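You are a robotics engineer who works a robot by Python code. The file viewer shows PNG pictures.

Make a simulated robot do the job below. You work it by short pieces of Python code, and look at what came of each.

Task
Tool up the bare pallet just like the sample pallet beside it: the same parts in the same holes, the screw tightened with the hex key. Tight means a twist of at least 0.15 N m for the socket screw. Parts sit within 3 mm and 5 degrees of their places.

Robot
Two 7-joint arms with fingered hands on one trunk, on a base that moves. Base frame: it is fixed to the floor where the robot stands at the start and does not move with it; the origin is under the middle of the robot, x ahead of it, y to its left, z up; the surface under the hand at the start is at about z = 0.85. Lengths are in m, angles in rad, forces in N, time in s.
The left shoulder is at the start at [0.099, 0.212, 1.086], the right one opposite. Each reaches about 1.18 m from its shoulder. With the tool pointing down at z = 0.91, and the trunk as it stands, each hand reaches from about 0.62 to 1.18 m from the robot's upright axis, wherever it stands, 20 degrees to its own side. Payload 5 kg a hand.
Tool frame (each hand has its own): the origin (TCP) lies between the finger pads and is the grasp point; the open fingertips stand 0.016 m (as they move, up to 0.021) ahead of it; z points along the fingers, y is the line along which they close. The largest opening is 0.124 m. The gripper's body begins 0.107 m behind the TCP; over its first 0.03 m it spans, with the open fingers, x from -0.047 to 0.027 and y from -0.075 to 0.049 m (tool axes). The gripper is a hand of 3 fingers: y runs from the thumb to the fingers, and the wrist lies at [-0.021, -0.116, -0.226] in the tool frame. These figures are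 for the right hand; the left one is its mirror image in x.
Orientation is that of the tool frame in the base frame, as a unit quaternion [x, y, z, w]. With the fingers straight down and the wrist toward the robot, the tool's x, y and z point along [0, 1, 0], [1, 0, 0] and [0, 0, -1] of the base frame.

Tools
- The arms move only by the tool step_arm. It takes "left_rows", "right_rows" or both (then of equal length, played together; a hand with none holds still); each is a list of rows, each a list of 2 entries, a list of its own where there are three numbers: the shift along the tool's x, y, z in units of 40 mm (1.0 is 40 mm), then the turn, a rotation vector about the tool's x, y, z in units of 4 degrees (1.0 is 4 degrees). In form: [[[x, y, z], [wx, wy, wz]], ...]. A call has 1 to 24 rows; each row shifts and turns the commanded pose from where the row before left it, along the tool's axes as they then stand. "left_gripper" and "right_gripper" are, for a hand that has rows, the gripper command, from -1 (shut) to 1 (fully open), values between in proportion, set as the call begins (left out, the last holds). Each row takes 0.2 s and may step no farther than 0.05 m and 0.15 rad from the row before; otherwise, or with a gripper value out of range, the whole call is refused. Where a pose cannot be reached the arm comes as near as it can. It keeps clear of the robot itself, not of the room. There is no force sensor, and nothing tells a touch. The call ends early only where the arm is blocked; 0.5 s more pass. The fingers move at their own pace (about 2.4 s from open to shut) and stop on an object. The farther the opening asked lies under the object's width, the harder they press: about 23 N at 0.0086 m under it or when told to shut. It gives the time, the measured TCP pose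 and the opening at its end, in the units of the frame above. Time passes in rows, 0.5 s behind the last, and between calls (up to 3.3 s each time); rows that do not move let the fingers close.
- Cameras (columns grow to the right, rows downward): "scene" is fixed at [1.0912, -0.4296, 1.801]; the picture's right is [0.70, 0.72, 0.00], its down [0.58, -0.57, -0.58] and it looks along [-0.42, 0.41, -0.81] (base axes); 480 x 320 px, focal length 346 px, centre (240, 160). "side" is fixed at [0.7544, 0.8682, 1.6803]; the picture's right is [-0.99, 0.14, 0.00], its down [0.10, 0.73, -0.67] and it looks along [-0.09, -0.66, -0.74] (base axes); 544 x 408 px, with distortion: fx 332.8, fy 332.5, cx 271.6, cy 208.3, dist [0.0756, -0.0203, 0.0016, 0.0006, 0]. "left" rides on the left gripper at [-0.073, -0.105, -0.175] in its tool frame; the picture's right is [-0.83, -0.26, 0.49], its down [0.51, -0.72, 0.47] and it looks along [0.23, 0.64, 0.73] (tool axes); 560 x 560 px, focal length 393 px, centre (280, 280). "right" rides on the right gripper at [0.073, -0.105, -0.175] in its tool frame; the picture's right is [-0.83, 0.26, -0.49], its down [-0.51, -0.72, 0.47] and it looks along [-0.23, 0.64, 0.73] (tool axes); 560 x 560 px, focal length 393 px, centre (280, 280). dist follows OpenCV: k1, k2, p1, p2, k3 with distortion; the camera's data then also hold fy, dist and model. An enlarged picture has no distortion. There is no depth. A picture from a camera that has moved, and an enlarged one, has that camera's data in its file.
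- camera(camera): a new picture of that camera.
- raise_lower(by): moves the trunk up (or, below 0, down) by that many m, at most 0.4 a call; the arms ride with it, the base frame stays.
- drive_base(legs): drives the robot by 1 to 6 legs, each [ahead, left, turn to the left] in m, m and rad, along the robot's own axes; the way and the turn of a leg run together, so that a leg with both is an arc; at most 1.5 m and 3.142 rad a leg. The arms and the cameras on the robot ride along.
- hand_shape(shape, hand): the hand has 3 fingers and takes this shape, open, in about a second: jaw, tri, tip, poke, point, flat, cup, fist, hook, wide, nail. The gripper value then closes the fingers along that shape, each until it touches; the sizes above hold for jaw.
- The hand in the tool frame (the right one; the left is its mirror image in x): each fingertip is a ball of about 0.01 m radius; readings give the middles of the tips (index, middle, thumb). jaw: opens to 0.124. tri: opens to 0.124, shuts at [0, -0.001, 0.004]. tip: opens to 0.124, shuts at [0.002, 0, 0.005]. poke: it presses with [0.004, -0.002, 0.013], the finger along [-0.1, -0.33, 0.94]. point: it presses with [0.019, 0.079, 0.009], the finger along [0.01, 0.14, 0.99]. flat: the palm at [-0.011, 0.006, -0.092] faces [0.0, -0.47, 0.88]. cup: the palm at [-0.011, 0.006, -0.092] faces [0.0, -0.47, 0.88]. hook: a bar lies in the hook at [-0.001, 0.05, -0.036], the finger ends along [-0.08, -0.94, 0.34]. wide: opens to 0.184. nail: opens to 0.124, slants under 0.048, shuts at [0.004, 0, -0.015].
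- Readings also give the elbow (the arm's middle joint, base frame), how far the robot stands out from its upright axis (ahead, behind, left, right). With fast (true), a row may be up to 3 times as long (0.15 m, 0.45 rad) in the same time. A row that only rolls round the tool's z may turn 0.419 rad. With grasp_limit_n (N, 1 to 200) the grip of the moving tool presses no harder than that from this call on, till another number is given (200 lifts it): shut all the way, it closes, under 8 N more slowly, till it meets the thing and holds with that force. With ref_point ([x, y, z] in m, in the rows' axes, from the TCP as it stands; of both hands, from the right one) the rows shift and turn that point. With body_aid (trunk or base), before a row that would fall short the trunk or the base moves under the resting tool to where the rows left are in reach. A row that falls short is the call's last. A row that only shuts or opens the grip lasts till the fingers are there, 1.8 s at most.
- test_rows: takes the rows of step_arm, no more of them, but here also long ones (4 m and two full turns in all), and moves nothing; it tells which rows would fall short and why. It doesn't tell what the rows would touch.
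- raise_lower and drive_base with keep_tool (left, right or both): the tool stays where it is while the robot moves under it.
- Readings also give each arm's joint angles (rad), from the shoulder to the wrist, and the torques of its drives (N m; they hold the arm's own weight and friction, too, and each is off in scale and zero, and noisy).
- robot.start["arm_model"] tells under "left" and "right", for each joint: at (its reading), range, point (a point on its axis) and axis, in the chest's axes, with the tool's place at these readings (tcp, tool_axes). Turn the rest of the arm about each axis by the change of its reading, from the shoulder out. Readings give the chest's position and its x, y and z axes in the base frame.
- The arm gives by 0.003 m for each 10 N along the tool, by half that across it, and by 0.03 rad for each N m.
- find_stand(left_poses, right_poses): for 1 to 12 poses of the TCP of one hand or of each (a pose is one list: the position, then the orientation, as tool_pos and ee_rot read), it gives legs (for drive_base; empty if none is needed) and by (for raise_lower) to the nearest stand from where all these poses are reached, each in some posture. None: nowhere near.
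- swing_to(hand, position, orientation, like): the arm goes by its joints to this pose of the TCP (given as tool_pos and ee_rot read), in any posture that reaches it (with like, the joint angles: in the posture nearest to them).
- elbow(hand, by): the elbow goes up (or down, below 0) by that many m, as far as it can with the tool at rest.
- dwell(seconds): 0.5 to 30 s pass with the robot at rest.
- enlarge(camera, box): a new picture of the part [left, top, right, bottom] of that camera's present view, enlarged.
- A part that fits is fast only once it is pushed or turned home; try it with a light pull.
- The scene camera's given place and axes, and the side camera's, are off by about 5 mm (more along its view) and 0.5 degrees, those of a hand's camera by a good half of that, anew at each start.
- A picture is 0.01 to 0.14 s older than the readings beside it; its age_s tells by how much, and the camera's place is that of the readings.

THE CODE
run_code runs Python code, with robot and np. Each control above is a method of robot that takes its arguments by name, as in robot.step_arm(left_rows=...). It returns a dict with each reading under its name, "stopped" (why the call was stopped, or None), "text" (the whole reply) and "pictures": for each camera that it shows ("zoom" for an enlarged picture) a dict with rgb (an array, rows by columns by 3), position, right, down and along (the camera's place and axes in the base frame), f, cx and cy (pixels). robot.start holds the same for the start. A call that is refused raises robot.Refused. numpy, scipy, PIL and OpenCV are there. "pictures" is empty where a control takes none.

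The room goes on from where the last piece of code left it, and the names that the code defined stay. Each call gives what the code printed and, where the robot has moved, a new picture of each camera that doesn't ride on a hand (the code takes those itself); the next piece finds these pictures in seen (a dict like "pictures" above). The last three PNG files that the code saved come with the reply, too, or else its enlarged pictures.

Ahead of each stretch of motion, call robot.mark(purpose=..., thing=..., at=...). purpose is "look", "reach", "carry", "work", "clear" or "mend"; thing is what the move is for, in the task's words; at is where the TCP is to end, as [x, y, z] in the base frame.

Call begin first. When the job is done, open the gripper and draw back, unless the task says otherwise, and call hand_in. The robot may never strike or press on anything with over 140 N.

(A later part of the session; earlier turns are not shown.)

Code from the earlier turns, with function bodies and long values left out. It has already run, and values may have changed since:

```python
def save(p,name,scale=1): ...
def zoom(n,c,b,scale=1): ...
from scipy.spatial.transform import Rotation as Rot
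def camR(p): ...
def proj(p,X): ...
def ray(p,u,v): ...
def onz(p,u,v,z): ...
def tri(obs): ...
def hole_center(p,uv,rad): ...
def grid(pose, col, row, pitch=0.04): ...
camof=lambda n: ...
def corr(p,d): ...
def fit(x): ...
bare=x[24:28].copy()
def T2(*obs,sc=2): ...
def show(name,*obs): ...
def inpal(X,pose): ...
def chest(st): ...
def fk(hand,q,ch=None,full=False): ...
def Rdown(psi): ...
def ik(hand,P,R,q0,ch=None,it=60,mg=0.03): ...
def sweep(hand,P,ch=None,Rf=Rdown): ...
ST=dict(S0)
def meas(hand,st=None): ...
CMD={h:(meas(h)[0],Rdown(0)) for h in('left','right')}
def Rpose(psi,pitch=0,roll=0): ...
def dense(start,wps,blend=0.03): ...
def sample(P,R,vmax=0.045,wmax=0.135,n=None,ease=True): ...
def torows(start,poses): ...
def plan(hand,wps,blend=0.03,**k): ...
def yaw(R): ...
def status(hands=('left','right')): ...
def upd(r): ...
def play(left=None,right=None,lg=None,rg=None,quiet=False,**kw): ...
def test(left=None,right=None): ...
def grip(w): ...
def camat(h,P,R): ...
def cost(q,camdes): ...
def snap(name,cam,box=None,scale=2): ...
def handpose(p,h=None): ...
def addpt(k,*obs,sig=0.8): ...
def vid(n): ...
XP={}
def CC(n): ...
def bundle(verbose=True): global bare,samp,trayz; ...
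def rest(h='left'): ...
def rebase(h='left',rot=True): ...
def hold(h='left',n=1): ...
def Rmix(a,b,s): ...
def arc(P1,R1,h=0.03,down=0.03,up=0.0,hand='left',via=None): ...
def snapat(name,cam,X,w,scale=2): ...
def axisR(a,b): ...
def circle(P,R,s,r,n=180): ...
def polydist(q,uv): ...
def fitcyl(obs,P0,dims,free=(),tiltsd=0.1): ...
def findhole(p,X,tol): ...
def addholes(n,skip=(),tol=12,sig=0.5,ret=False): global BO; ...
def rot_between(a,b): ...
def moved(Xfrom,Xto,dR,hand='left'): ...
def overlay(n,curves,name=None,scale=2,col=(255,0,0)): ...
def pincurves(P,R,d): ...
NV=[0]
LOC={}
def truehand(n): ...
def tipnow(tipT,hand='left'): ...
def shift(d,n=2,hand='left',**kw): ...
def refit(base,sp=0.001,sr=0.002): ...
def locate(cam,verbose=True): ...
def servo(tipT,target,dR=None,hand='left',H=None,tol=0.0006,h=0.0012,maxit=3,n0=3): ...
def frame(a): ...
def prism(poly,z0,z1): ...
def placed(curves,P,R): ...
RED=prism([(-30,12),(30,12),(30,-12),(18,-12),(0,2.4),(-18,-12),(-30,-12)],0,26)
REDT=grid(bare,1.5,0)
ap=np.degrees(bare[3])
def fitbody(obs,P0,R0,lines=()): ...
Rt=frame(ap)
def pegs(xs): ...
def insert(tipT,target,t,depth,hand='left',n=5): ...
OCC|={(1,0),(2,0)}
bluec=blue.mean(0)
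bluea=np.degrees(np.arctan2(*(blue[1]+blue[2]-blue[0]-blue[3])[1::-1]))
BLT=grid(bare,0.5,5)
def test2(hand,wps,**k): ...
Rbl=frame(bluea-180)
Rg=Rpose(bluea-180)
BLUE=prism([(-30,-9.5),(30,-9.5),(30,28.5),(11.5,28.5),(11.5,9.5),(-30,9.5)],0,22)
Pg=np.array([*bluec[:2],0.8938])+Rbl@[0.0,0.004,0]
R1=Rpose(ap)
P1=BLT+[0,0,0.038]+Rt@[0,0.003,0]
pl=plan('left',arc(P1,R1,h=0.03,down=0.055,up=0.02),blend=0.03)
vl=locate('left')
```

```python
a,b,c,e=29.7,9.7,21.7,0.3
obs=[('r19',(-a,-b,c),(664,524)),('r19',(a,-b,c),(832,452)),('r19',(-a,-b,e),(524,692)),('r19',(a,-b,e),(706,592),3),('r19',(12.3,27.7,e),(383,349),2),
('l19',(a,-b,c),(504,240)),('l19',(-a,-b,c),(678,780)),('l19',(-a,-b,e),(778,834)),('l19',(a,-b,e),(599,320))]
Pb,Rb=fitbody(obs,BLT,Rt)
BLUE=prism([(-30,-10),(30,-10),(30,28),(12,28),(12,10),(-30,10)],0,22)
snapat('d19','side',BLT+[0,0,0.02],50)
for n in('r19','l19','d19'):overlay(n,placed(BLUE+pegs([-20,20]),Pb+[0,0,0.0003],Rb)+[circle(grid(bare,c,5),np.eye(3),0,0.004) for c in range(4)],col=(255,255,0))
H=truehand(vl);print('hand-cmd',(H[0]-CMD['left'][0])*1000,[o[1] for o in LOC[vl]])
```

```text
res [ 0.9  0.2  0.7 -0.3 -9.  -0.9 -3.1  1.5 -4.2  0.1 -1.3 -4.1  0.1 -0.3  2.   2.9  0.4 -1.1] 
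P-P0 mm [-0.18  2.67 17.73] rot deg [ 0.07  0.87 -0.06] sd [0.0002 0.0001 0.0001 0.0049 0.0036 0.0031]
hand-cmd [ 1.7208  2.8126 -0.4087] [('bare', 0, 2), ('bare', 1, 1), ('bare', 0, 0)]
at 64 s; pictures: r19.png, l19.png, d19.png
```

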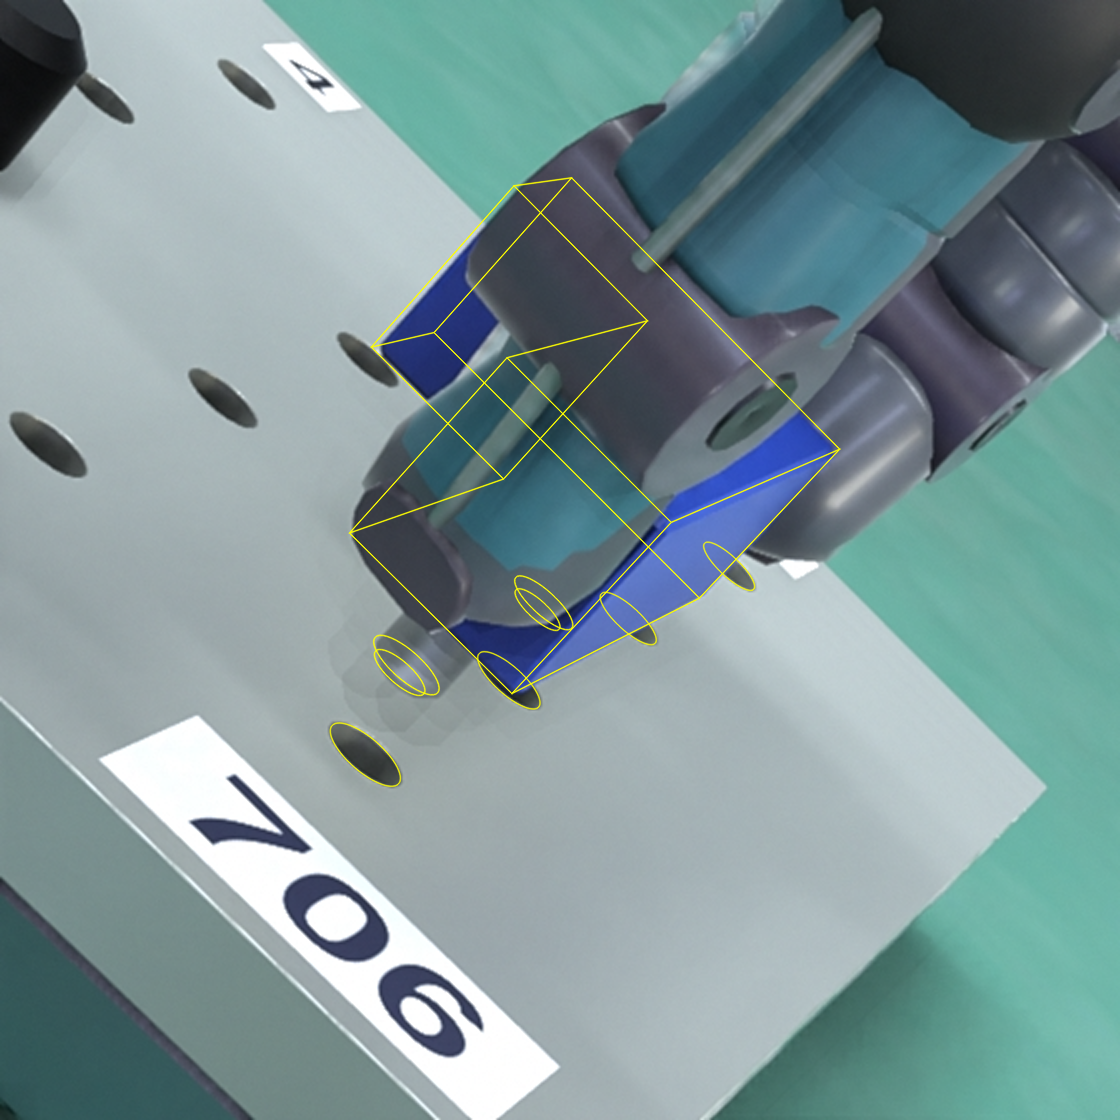

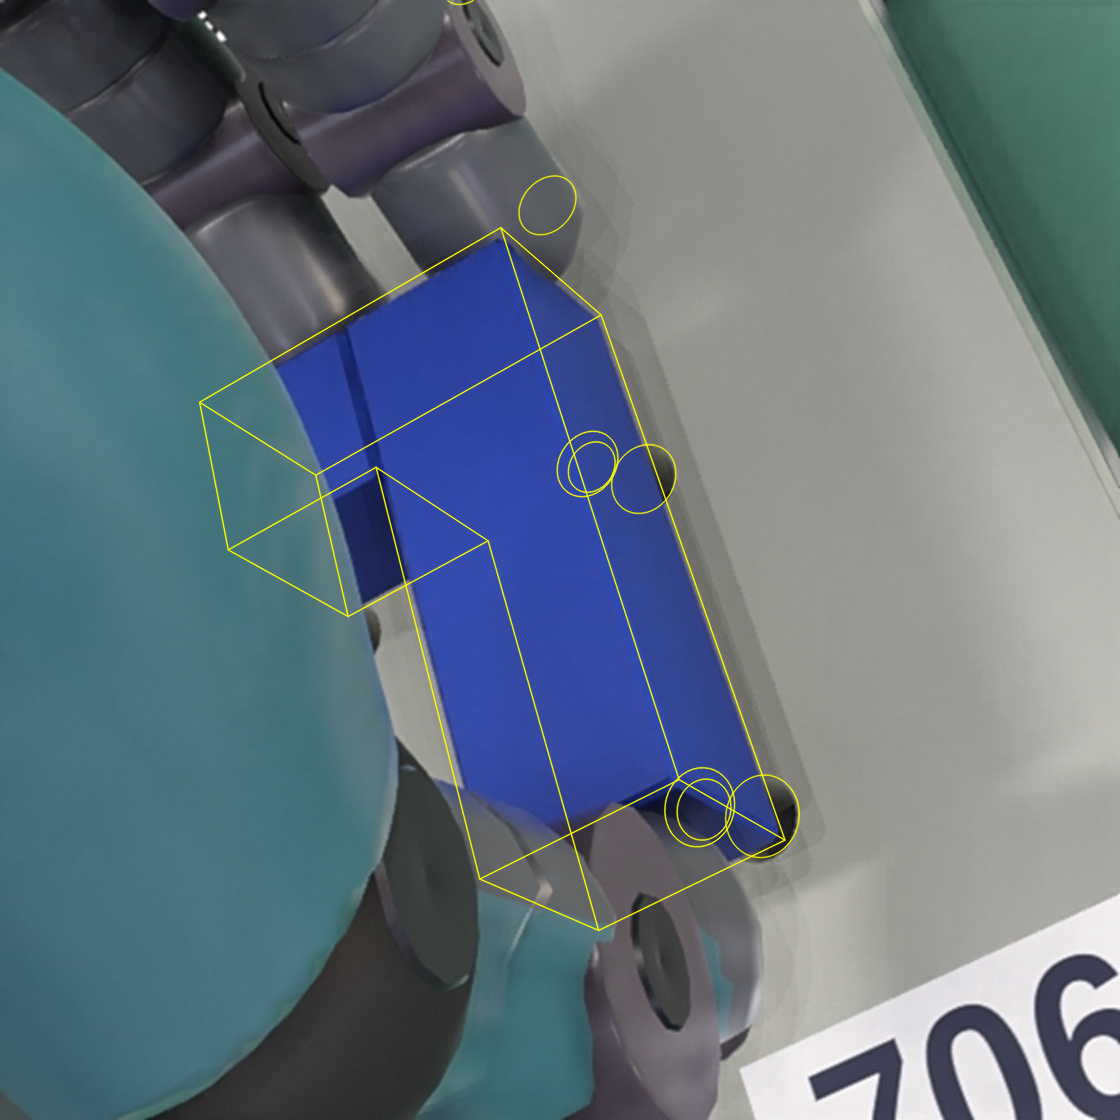

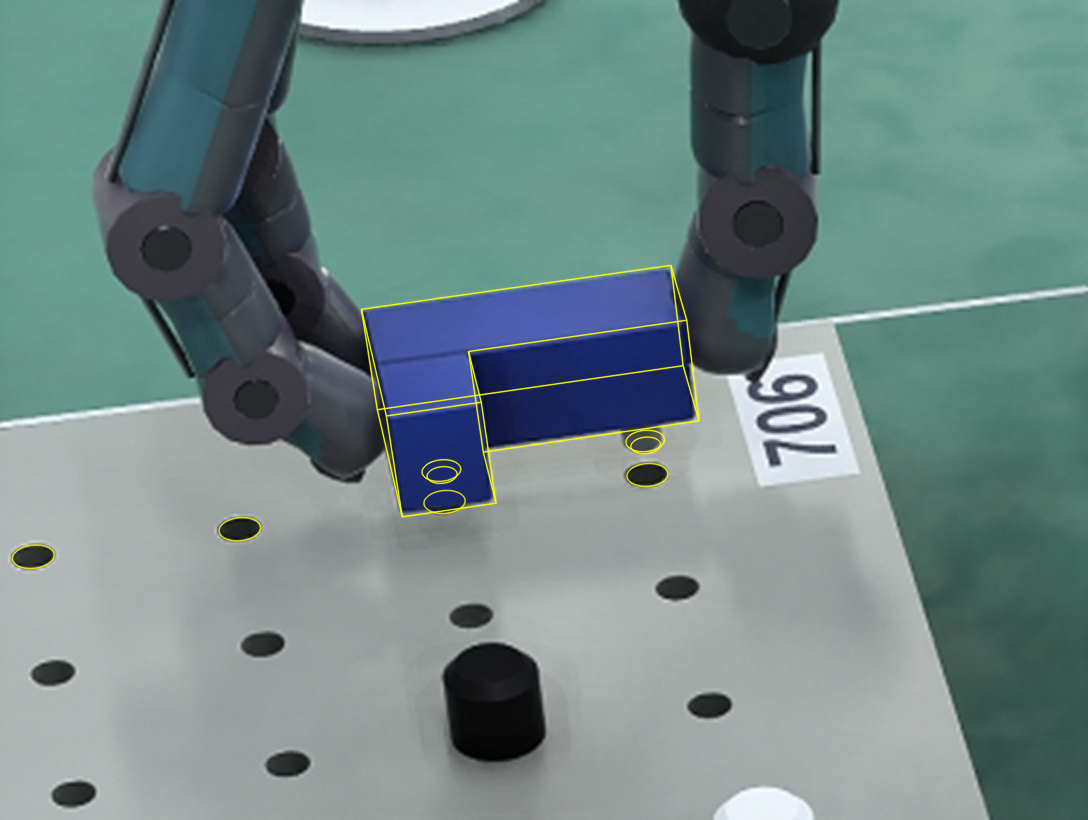

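```python
a,b,c,e=29.35,9.35,21.35,0.65
obs=[('r19',(-a,-b,c),(664,524)),('r19',(a,-b,c),(832,452)),('r19',(-a,-b,e),(524,692)),('r19',(a,-b,e),(706,592),3),('r19',(12.65,27.35,e),(383,349),2),('r19',(-20,0,-8.6),(412,668),2),
('l19',(a,-b,c),(504,240)),('l19',(-a,-b,c),(678,780)),('l19',(-a,-b,e),(778,834)),('l19',(a,-b,e),(599,320))]
Pb,Rb=fitbody(obs,BLT,Rt)
for n in('r19','l19'):overlay(n,placed(BLUE+pegs([-20,20]),Pb,Rb)+[circle(grid(bare,c,5),np.eye(3),0,0.004) for c in range(4)],col=(255,255,0))
```

```text
res [ 0.6  0.4 -0.2 -0.4 -4.9 -3.4 -1.7  0.4  0.5  1.7  0.3 -0.2 -0.7 -0.7  0.2 -0.2  1.   0.8  0.  -0.4] 
P-P0 mm [-0.41  2.13 18.02] rot deg [-0.42  0.67 -0.04] sd [0.0001 0.0001 0.0001 0.0049 0.0028 0.0023]
at 64 s; pictures: r19.png, l19.png
```

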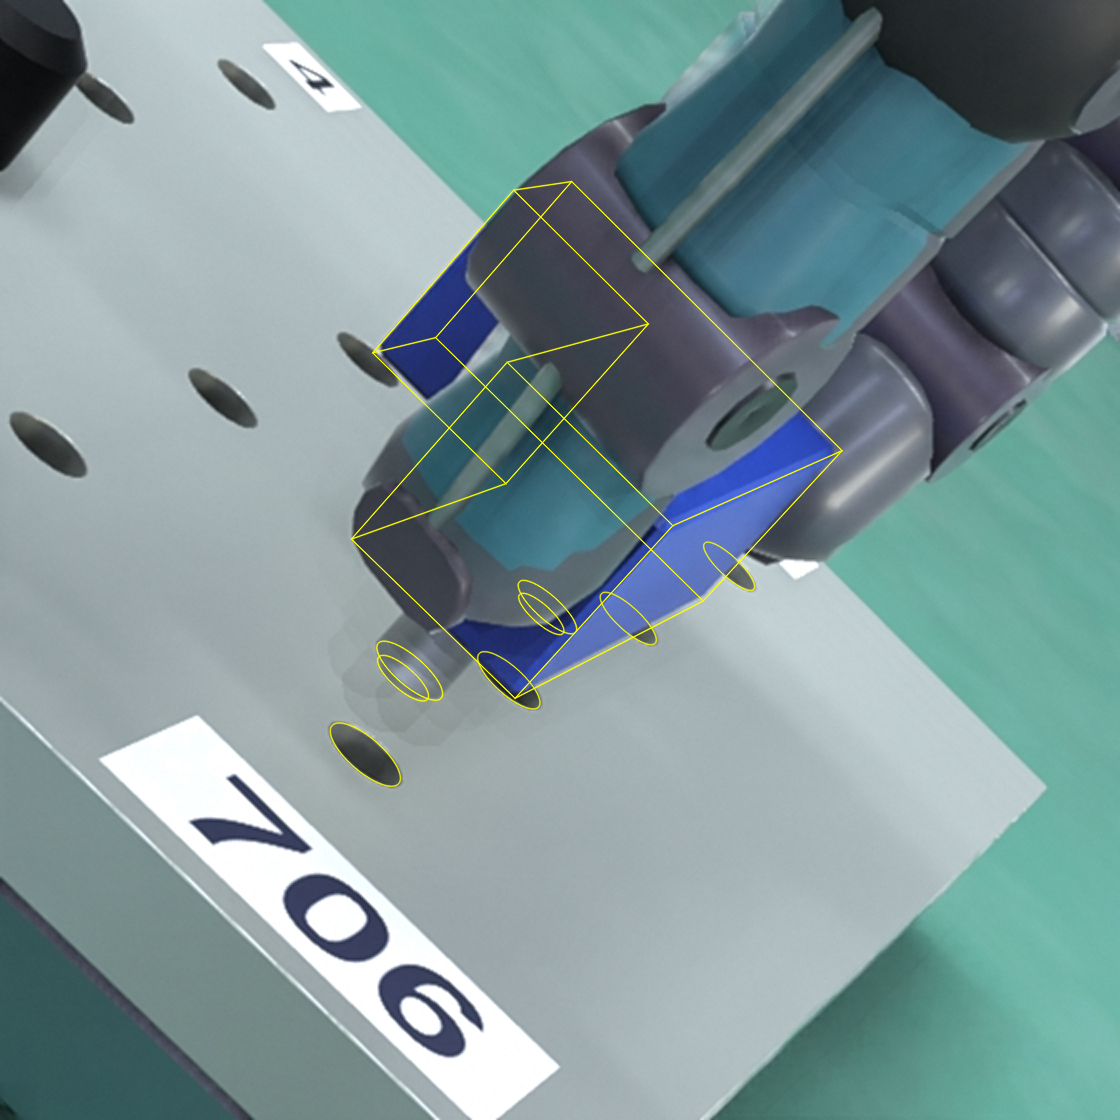

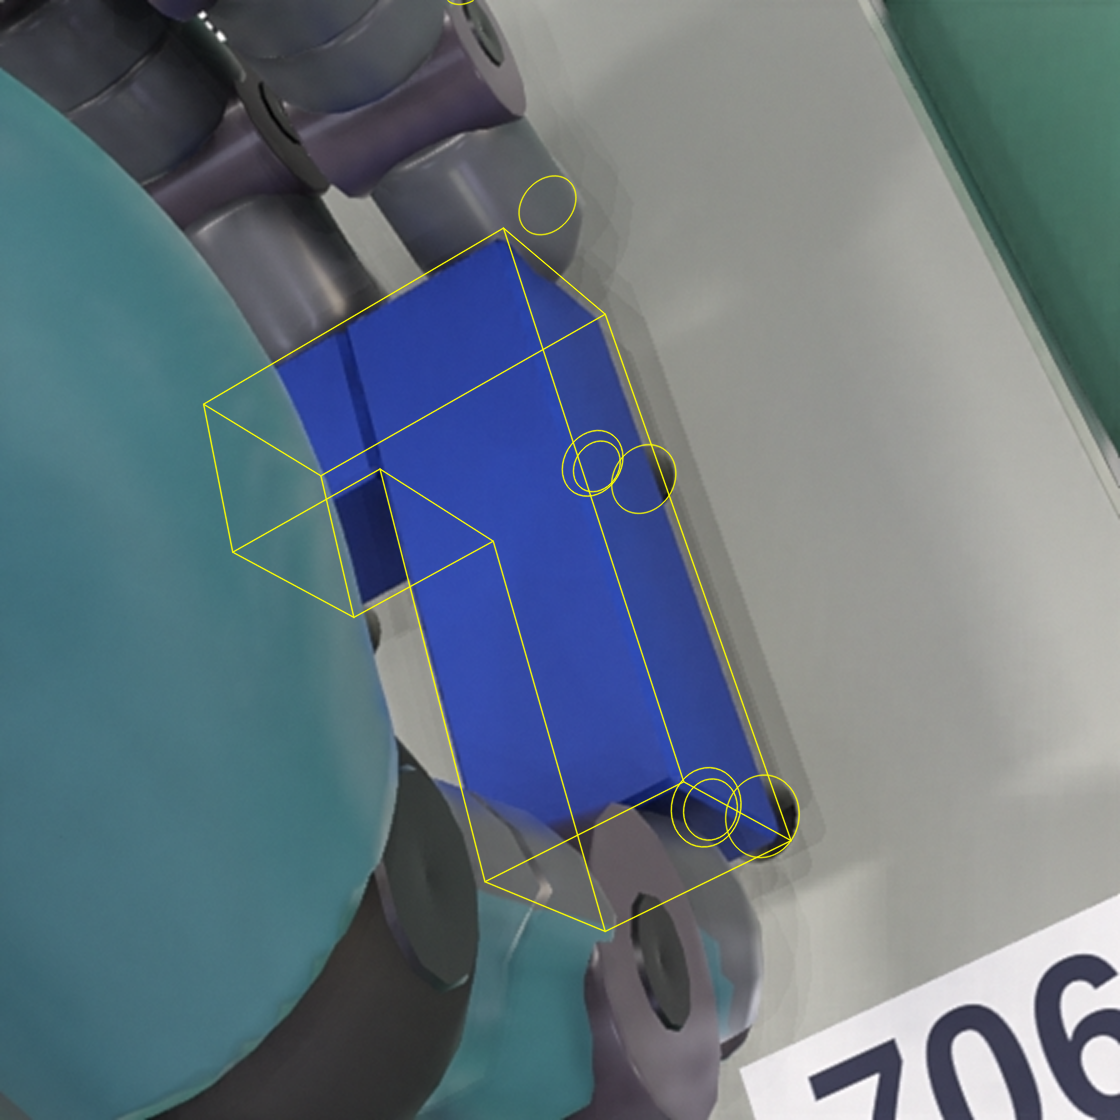

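```python
tip=Pb+Rb@[0,0,-0.0096];tipT=H[1].T@(tip-H[0]);RbT=H[1].T@Rb
t,P,R=servo(tipT,BLT,Rt@Rb.T,H=H,h=0.0016)
print('rot err',np.degrees(Rot.from_matrix(R@RbT@Rt.T).as_rotvec()),len(LOC['l_v%d'%NV[0]]))
if np.linalg.norm((t-BLT)[:2])<0.0007 and len(LOC['l_v%d'%NV[0]])>=3:
    t,P,R=insert(tipT,BLT,t,0.0102)
locate('right');snapat('r20','right',BLT+[0,0,0.015],110);overlay('r20',placed(BLUE,BLT,Rt),col=(255,255,0))
snapat('d20','side',BLT+[0,0,0.02],50);overlay('d20',placed(BLUE,BLT,Rt),col=(255,255,0))
```

```text
tip-target [-1.3   0.2   1.82]
tip-target [0.3  0.22 2.39]
rot err [ 0.0427  0.1932 -0.0721] 3
left [ 0.7886 -0.3818  0.8974] psi 5.9 err mm [0.3 1.1 1.7] deg [-0.08  0.2   0.16] grip 0.0546
   tips [[-7.7, 36.7, 5.0], [15.1, 37.0, 4.9], [-0.3, -38.2, 4.3]] q [2.246, -0.265, -1.564, 1.11, 0.963, -1.532, 1.487]
tip-hole [-0.5596 -0.1096 -9.215 ] hand-cmd [0.2804 3.0035 1.555 ]
right 11 holes rms 0.29 [-0.11 -0.45 -0.66  1.63 -1.4  -0.63]
at 67 s; pictures: scene, side, r20.png, d20.png
```

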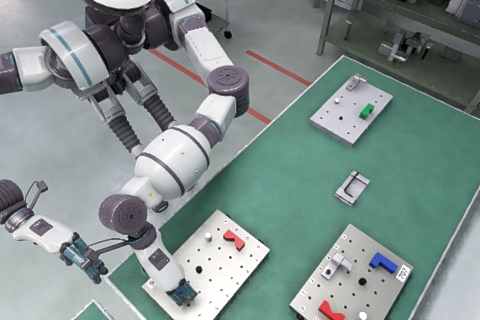

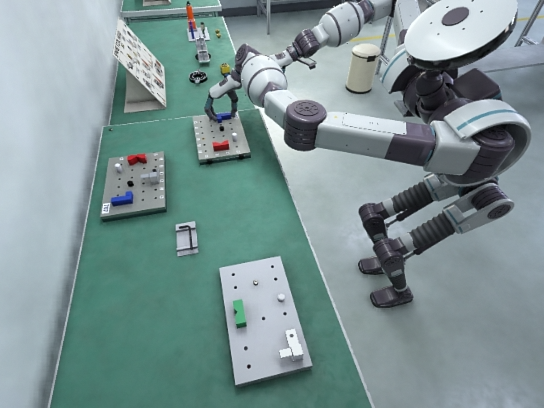

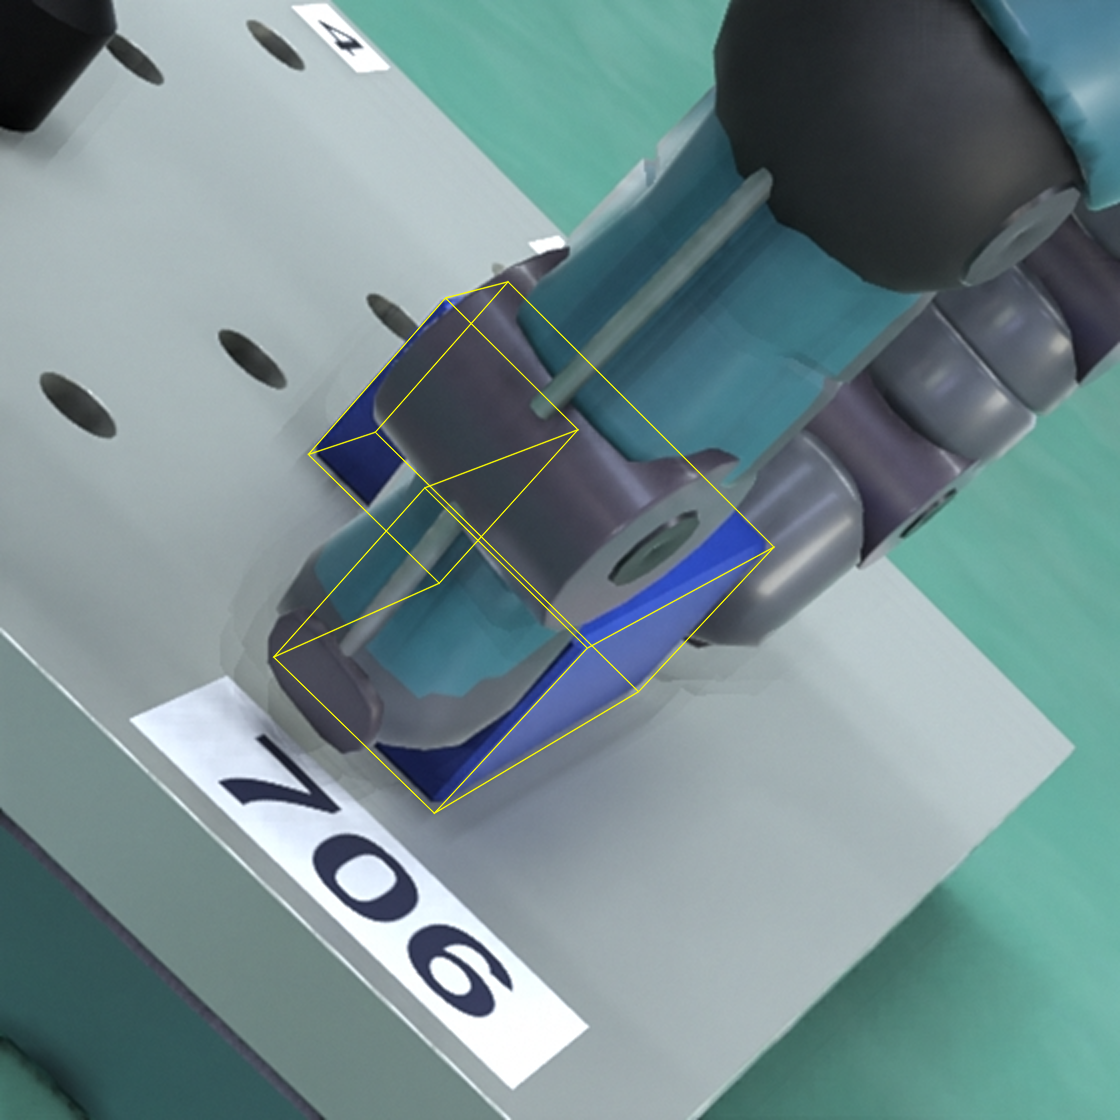

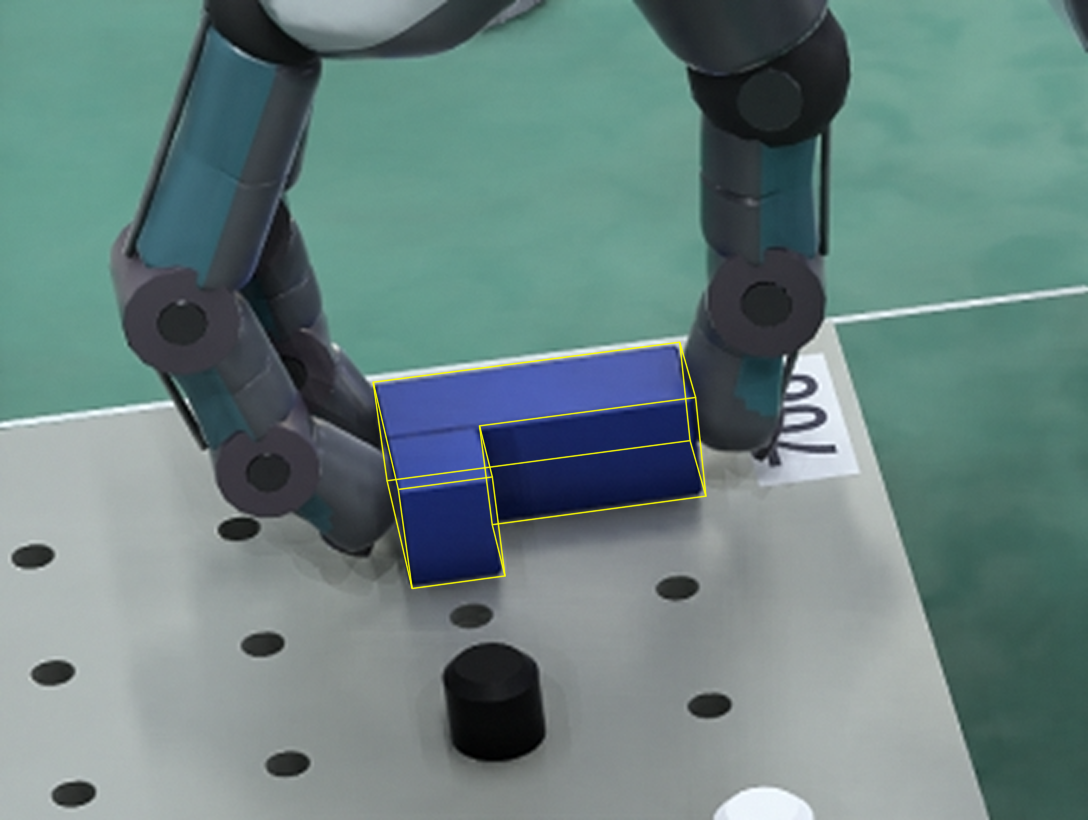

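```python
OCC|={(0,5),(1,5)}
cl1=T2(('d_t2',906,157),('s_t1',240,213))[0];cl2=T2(('d_t2',778,185),('s_t1',309,247))[0]
posts=np.array([T2(*o)[0] for o in[(('d_t2',982,360),('s_t1',343,75)),(('d_t2',857,387),('s_t1',406,104)),(('d_t2',893,517),('s_t1',441,69)),(('d_t2',1018,488),('s_t1',378,40))]])
postc=posts.mean(0);ch=XP['clamphole'];cla=np.degrees(np.arctan2(*(postc-ch)[1::-1]));print(postc,ch,cla,np.linalg.norm((postc-ch)[:2]))
CLAMP=prism([(-14,-12),(54,-12),(54,12),(-14,12)],0,12)+prism([(30,-12),(54,-12),(54,12),(30,12)],12,36)+prism([(33,-40),(51,-40),(51,-12),(33,-12)],29,36)+[circle(np.zeros(3),np.eye(3),0.012,0.0045,40)]
robot.mark(purpose='clear',thing='blue corner block',at=(CMD['left'][0]+[0,0,0.06]).tolist())
play(left=hold(),lg=grip(0.072),quiet=True)
Rcl=frame(cla);Rg=Rpose(cla);Pg=np.array([*postc[:2],0.945])-Rg@[0.0037,0.0,0]
pl=plan('left',arc(Pg,Rg,h=0.015,down=0.025,up=0.07),blend=0.03);print(len(pl));test(left=pl)
robot.mark(purpose='reach',thing='clamp',at=(Pg-[0,0,0.04]).tolist())
play(left=pl[:3],quiet=True) if False else None
play(left=pl)
print((rest()[0]-CMD['left'][0])*1000)
snapat('l21','left',ch+[0,0.02,0.01],260);overlay('l21',placed(CLAMP,ch-[0,0,0.012],Rcl),col=(255,0,0))
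locate('right');snapat('r21','right',BLT+[0,0,0.015],110);overlay('r21',placed(BLUE,BLT,Rt),col=(255,255,0))
```

```text
[0.6633 0.607  0.9087] [0.6671 0.5649 0.8848] 95.12764711492103 0.04226408488506282
26
every row is in reach
left fingertips at the last pose, as now bent (base frame): [[0.669, 0.654, 0.938], [0.645, 0.652, 0.938], [0.669, 0.561, 0.939]]
left [0.6649 0.6082 0.9433] psi 95.5 err mm [-2.1  0.8 -1.7] deg [-0.01  0.11  0.37] grip 0.072
   tips [[-8.1, 44.7, 5.2], [15.7, 46.4, 5.4], [-0.6, -46.9, 3.1]] q [2.574, 1.306, -1.874, 1.801, 1.11, -1.943, 2.026]
[-2.4767  0.9888 -2.7523]
right 11 holes rms 0.28 [-0.11 -0.53 -0.58  1.58 -1.4  -0.75]
at 76 s; pictures: scene, side, l21.png, r21.png
```

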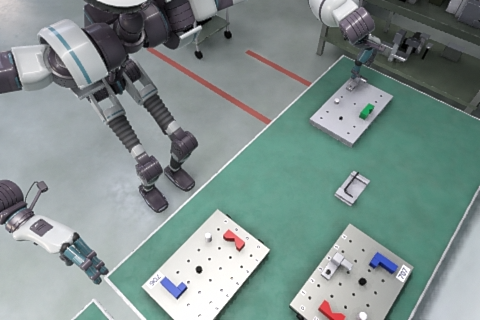

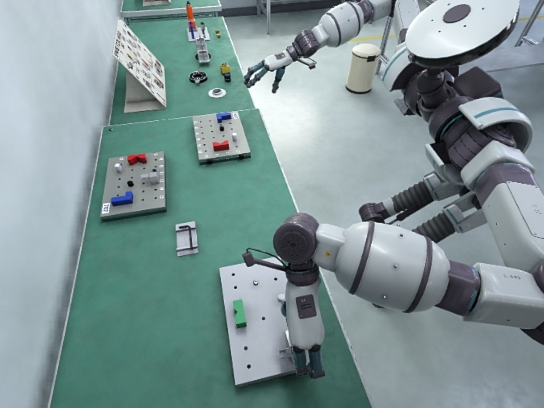

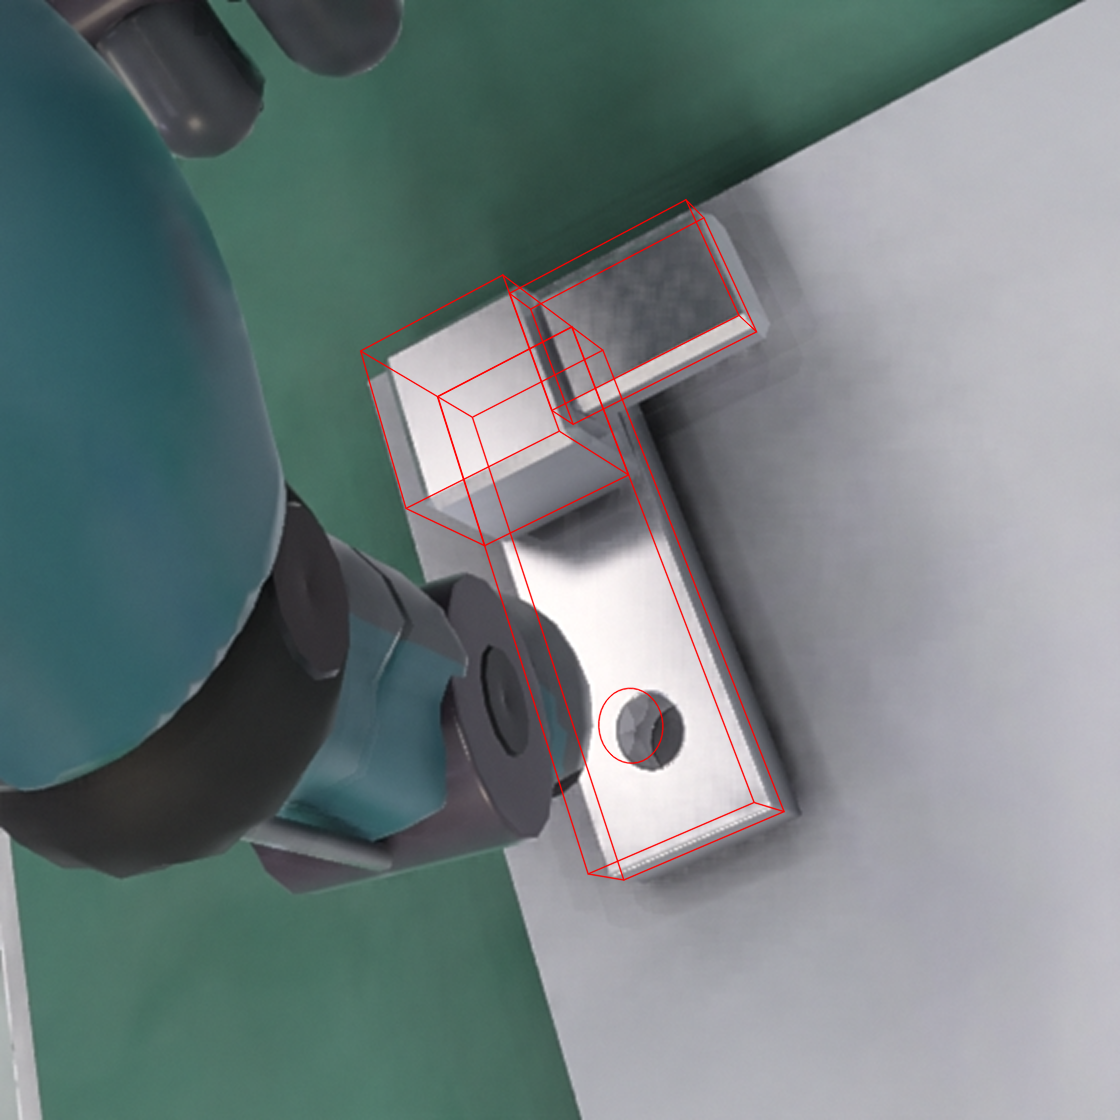

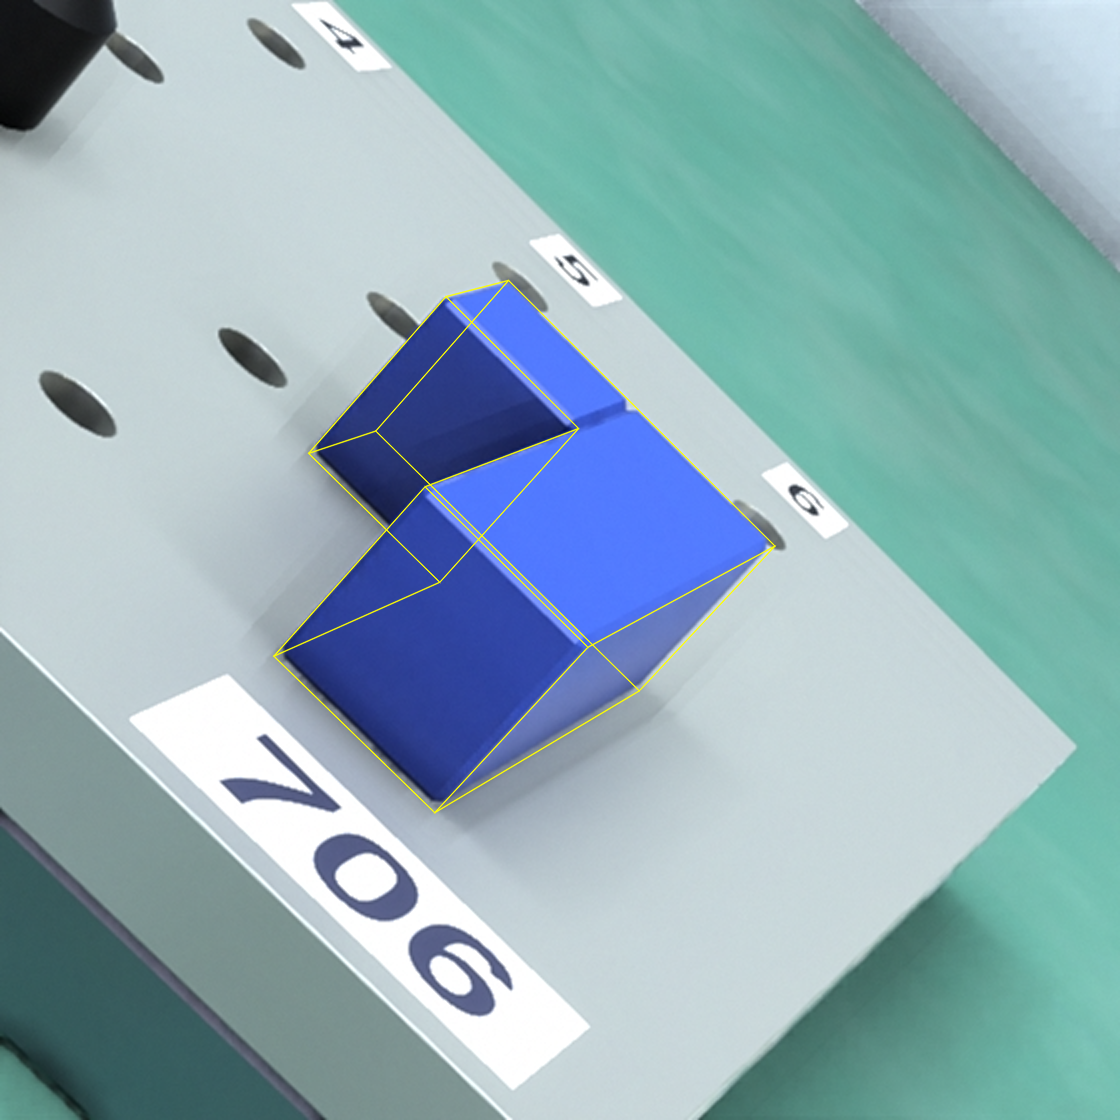

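```python
pc=CC('l21')
for X,uv in [((0,0,12),(650,730)),((52.3,10.3,36),(388,357)),((31.7,10.3,36),(437,503)),((31.7,-10.3,36),(568,437))]:
    for zt in(0.8726,0.874):
        W=onz(pc,uv[0]/2,uv[1]/2,zt+X[2]/1000);print(zt,X,(Rcl.T@(W-ch)*1000-np.array(X))[:2].round(1))
Pb,Rb=fitbody([('l21',(0,0,12),(650,730)),('l21',(52.3,10.3,36),(388,357)),('l21',(31.7,10.3,36),(437,503)),('l21',(31.7,-10.3,36),(568,437)),('l21',(-13.3,11.3,11.6),(610,874)),('l21',(-13.3,-11.3,11.6),(771,808))],ch-[0,0,0.012],Rcl)
snap('l21z','left',[220,260,360,400]);snapat('s21','scene',ch+[0,0.03,0.03],60)
```

```text
0.8726 (0, 0, 12) [-1.4 -2.3]
0.874 (0, 0, 12) [-1.8 -2.7]
0.8726 (52.3, 10.3, 36) [-1.1 -2. ]
0.874 (52.3, 10.3, 36) [-1.8 -2.6]
0.8726 (31.7, 10.3, 36) [-2.9 -2.7]
0.874 (31.7, 10.3, 36) [-3.5 -3.3]
0.8726 (31.7, -10.3, 36) [-2.8 -2.5]
0.874 (31.7, -10.3, 36) [-3.4 -2.9]
res [-0.3  0.8 -0.1  0.7 -2.8 -1.4  1.2  0.   1.  -1.4 -0.2  0.4] 
P-P0 mm [ 1.8  -0.32 -0.34] rot deg [ 4.75  2.03 -1.05] sd [0.0005 0.0003 0.0008 0.0157 0.023  0.0103]
at 76 s; pictures: l21z.png, s21.png
```

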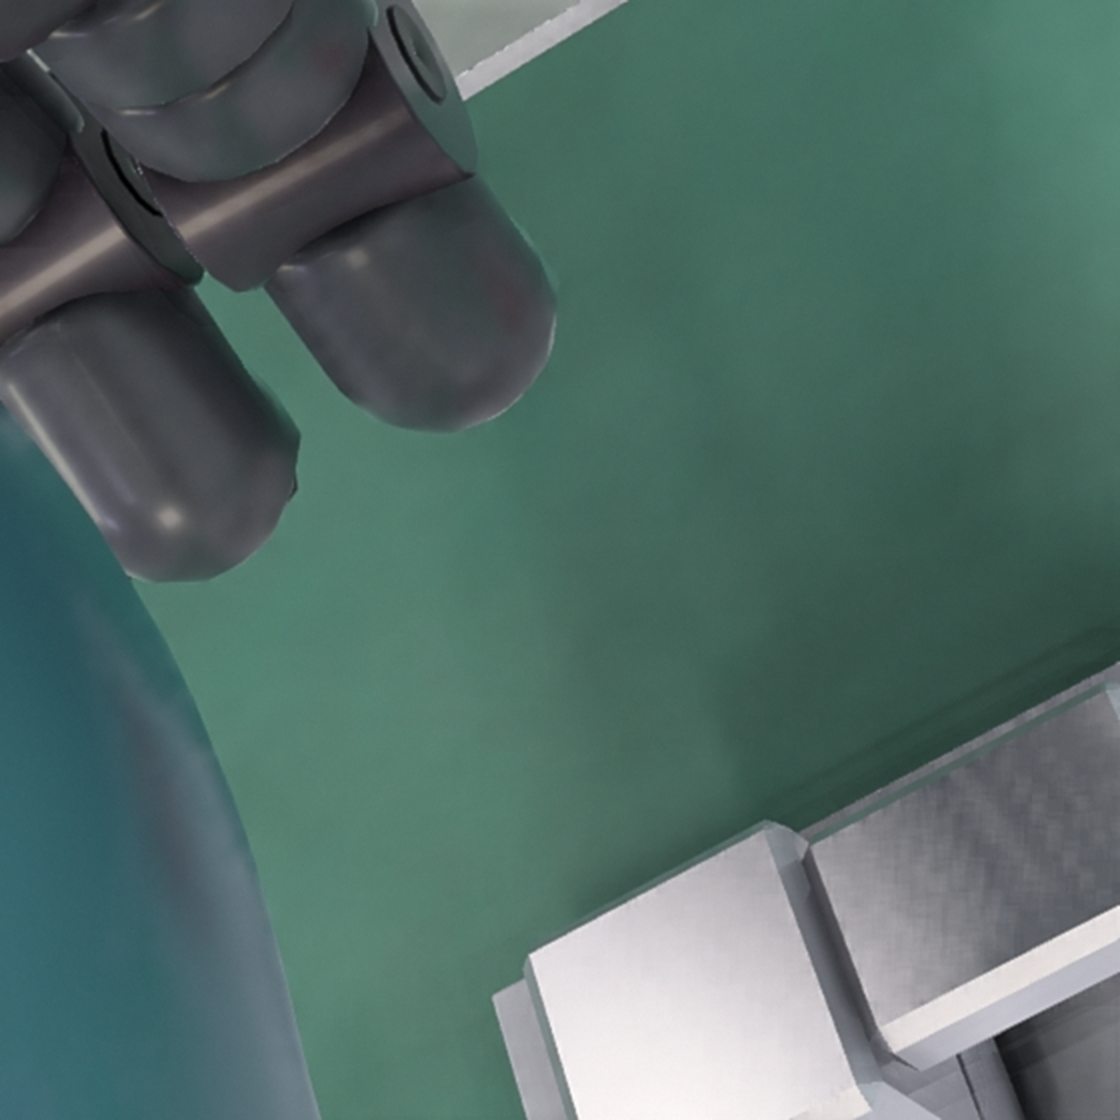

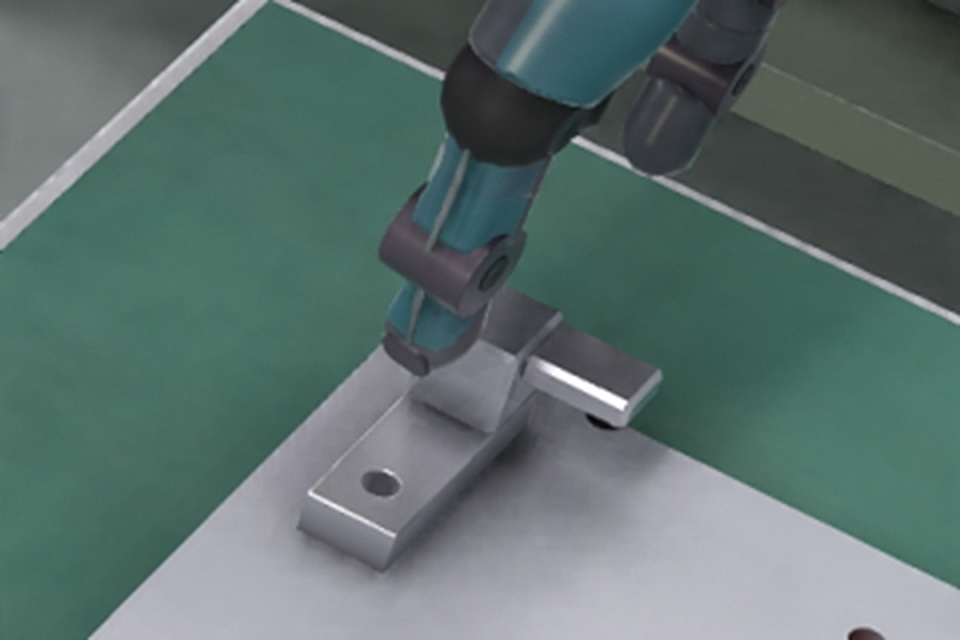

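```python
pcen=ch+Rcl@[0.0398,-0.0024,0]
CMD['left']=(CMD['left'][0]+[-0.0018,0.0008,-0.0018],CMD['left'][1])
Rg=Rpose(cla-0.3);Pg=np.array([*pcen[:2],0.9035])-Rg@[0.0037,0.0,0]
play(left=plan('left',[(Pg,Rg)],vmax=0.013),lg=grip(0.040))
P,R=rest();print((P-CMD['left'][0])*1000)
snap('l22','left',[180,250,400,470])
pc=CC('l22')
overlay('l22',placed(CLAMP,ch+Rcl@[-0.0015,-0.0024,-0.012],Rcl))
```

```text
left [0.6693 0.6039 0.9018] psi 94.8 err mm [-0.3 -1.2 -1.7] deg [-0.12  0.11 -0.01] grip 0.0392
   tips [[-8.0, 25.8, 4.3], [16.3, 27.4, 4.4], [-0.4, -28.4, 2.3]] q [2.541, 1.304, -1.89, 1.81, 1.1, -1.897, 2.056]
[-0.7536 -1.2146  0.316 ]
at 77 s; pictures: scene, side, l22.png
```

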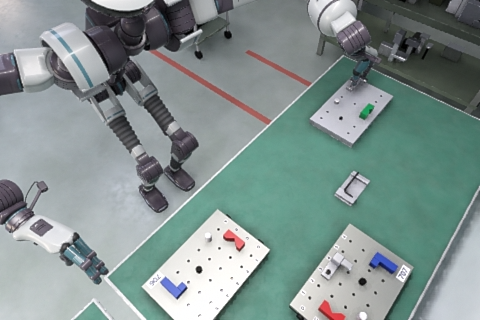

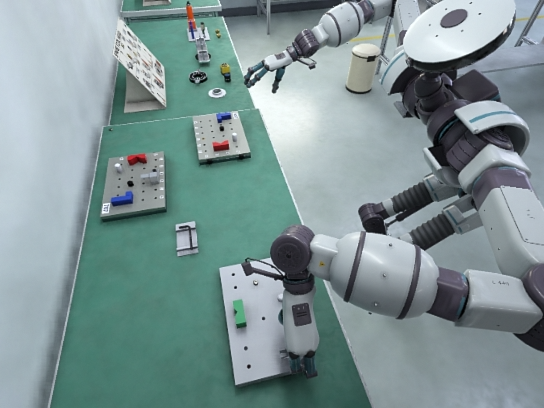

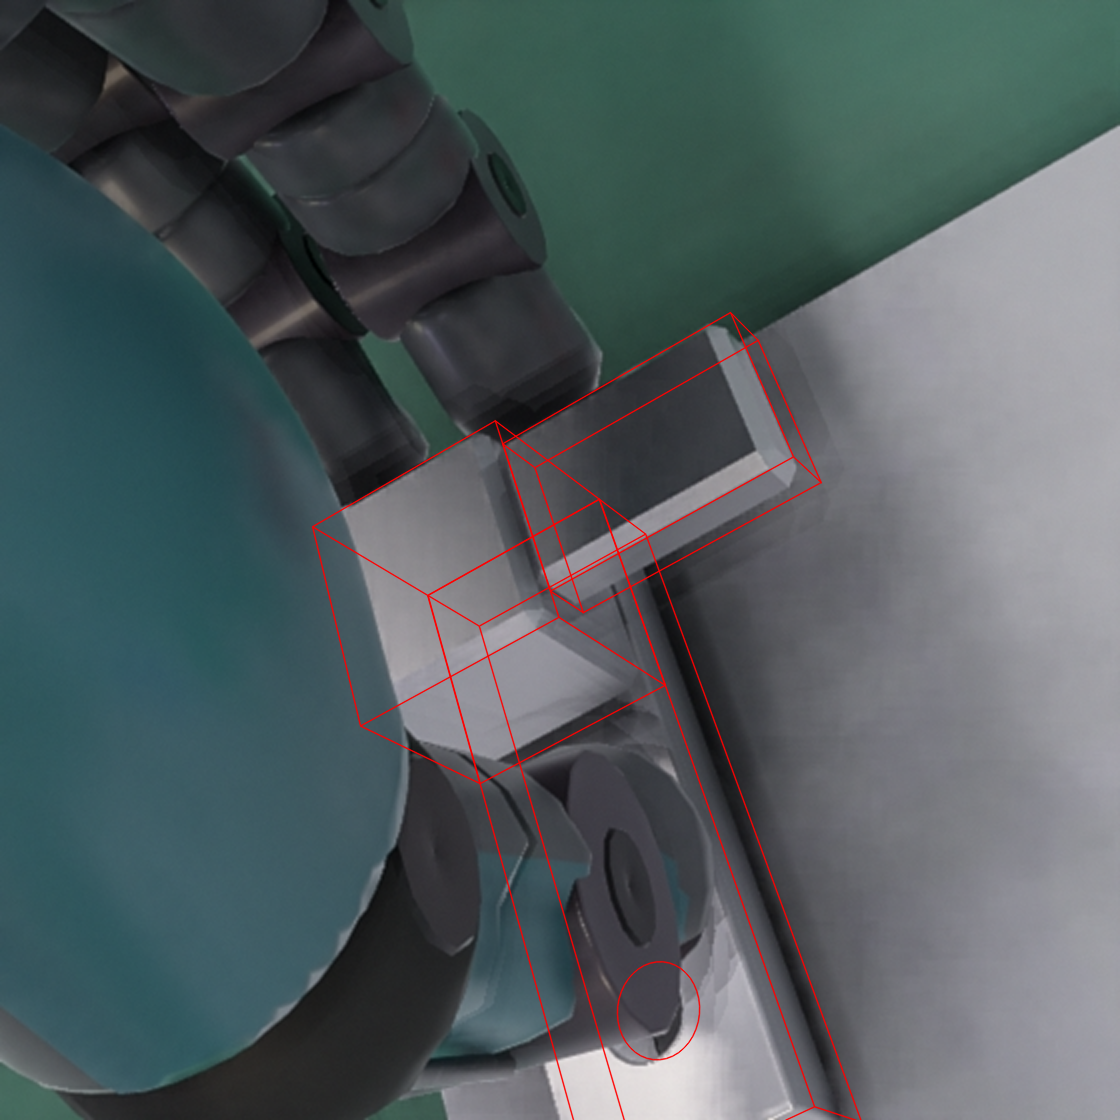

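```python
play(left=hold(),lg=-1,grasp_limit_n=14)
D3=grid(bare,3,2);D4=grid(bare,3,3)
robot.mark(purpose='carry',thing='clamp',at=(D4+[0,0,0.03]).tolist())
if 0.016<ST['left_grip_width']<0.028:
    play(left=plan('left',[(CMD['left'][0]+[0,0,0.05],Rg)],vmax=0.013))
snap('l23','left',[180,250,400,470]);snapat('s23','scene',ch+[0,0.03,0.04],60)
```

```text
left [0.6693 0.6042 0.9015] psi 94.8 err mm [-0.3 -0.9 -2. ] deg [-0.12  0.11 -0.01] grip 0.0242
   tips [[-8.7, 20.7, 5.2], [16.5, 21.3, 3.8], [-0.2, -18.0, 3.9]] q [2.541, 1.304, -1.89, 1.81, 1.098, -1.897, 2.056]
left [0.6699 0.6044 0.9524] psi 94.8 err mm [ 0.3 -0.7 -1.1] deg [-0.12  0.11 -0.01] grip 0.0217
   tips [[-8.7, 20.7, 5.2], [16.5, 21.3, 3.8], [-0.2, -18.0, 3.9]] q [2.566, 1.295, -1.833, 1.792, 1.11, -1.963, 2.007]
at 80 s; pictures: scene, side, l23.png, s23.png
```

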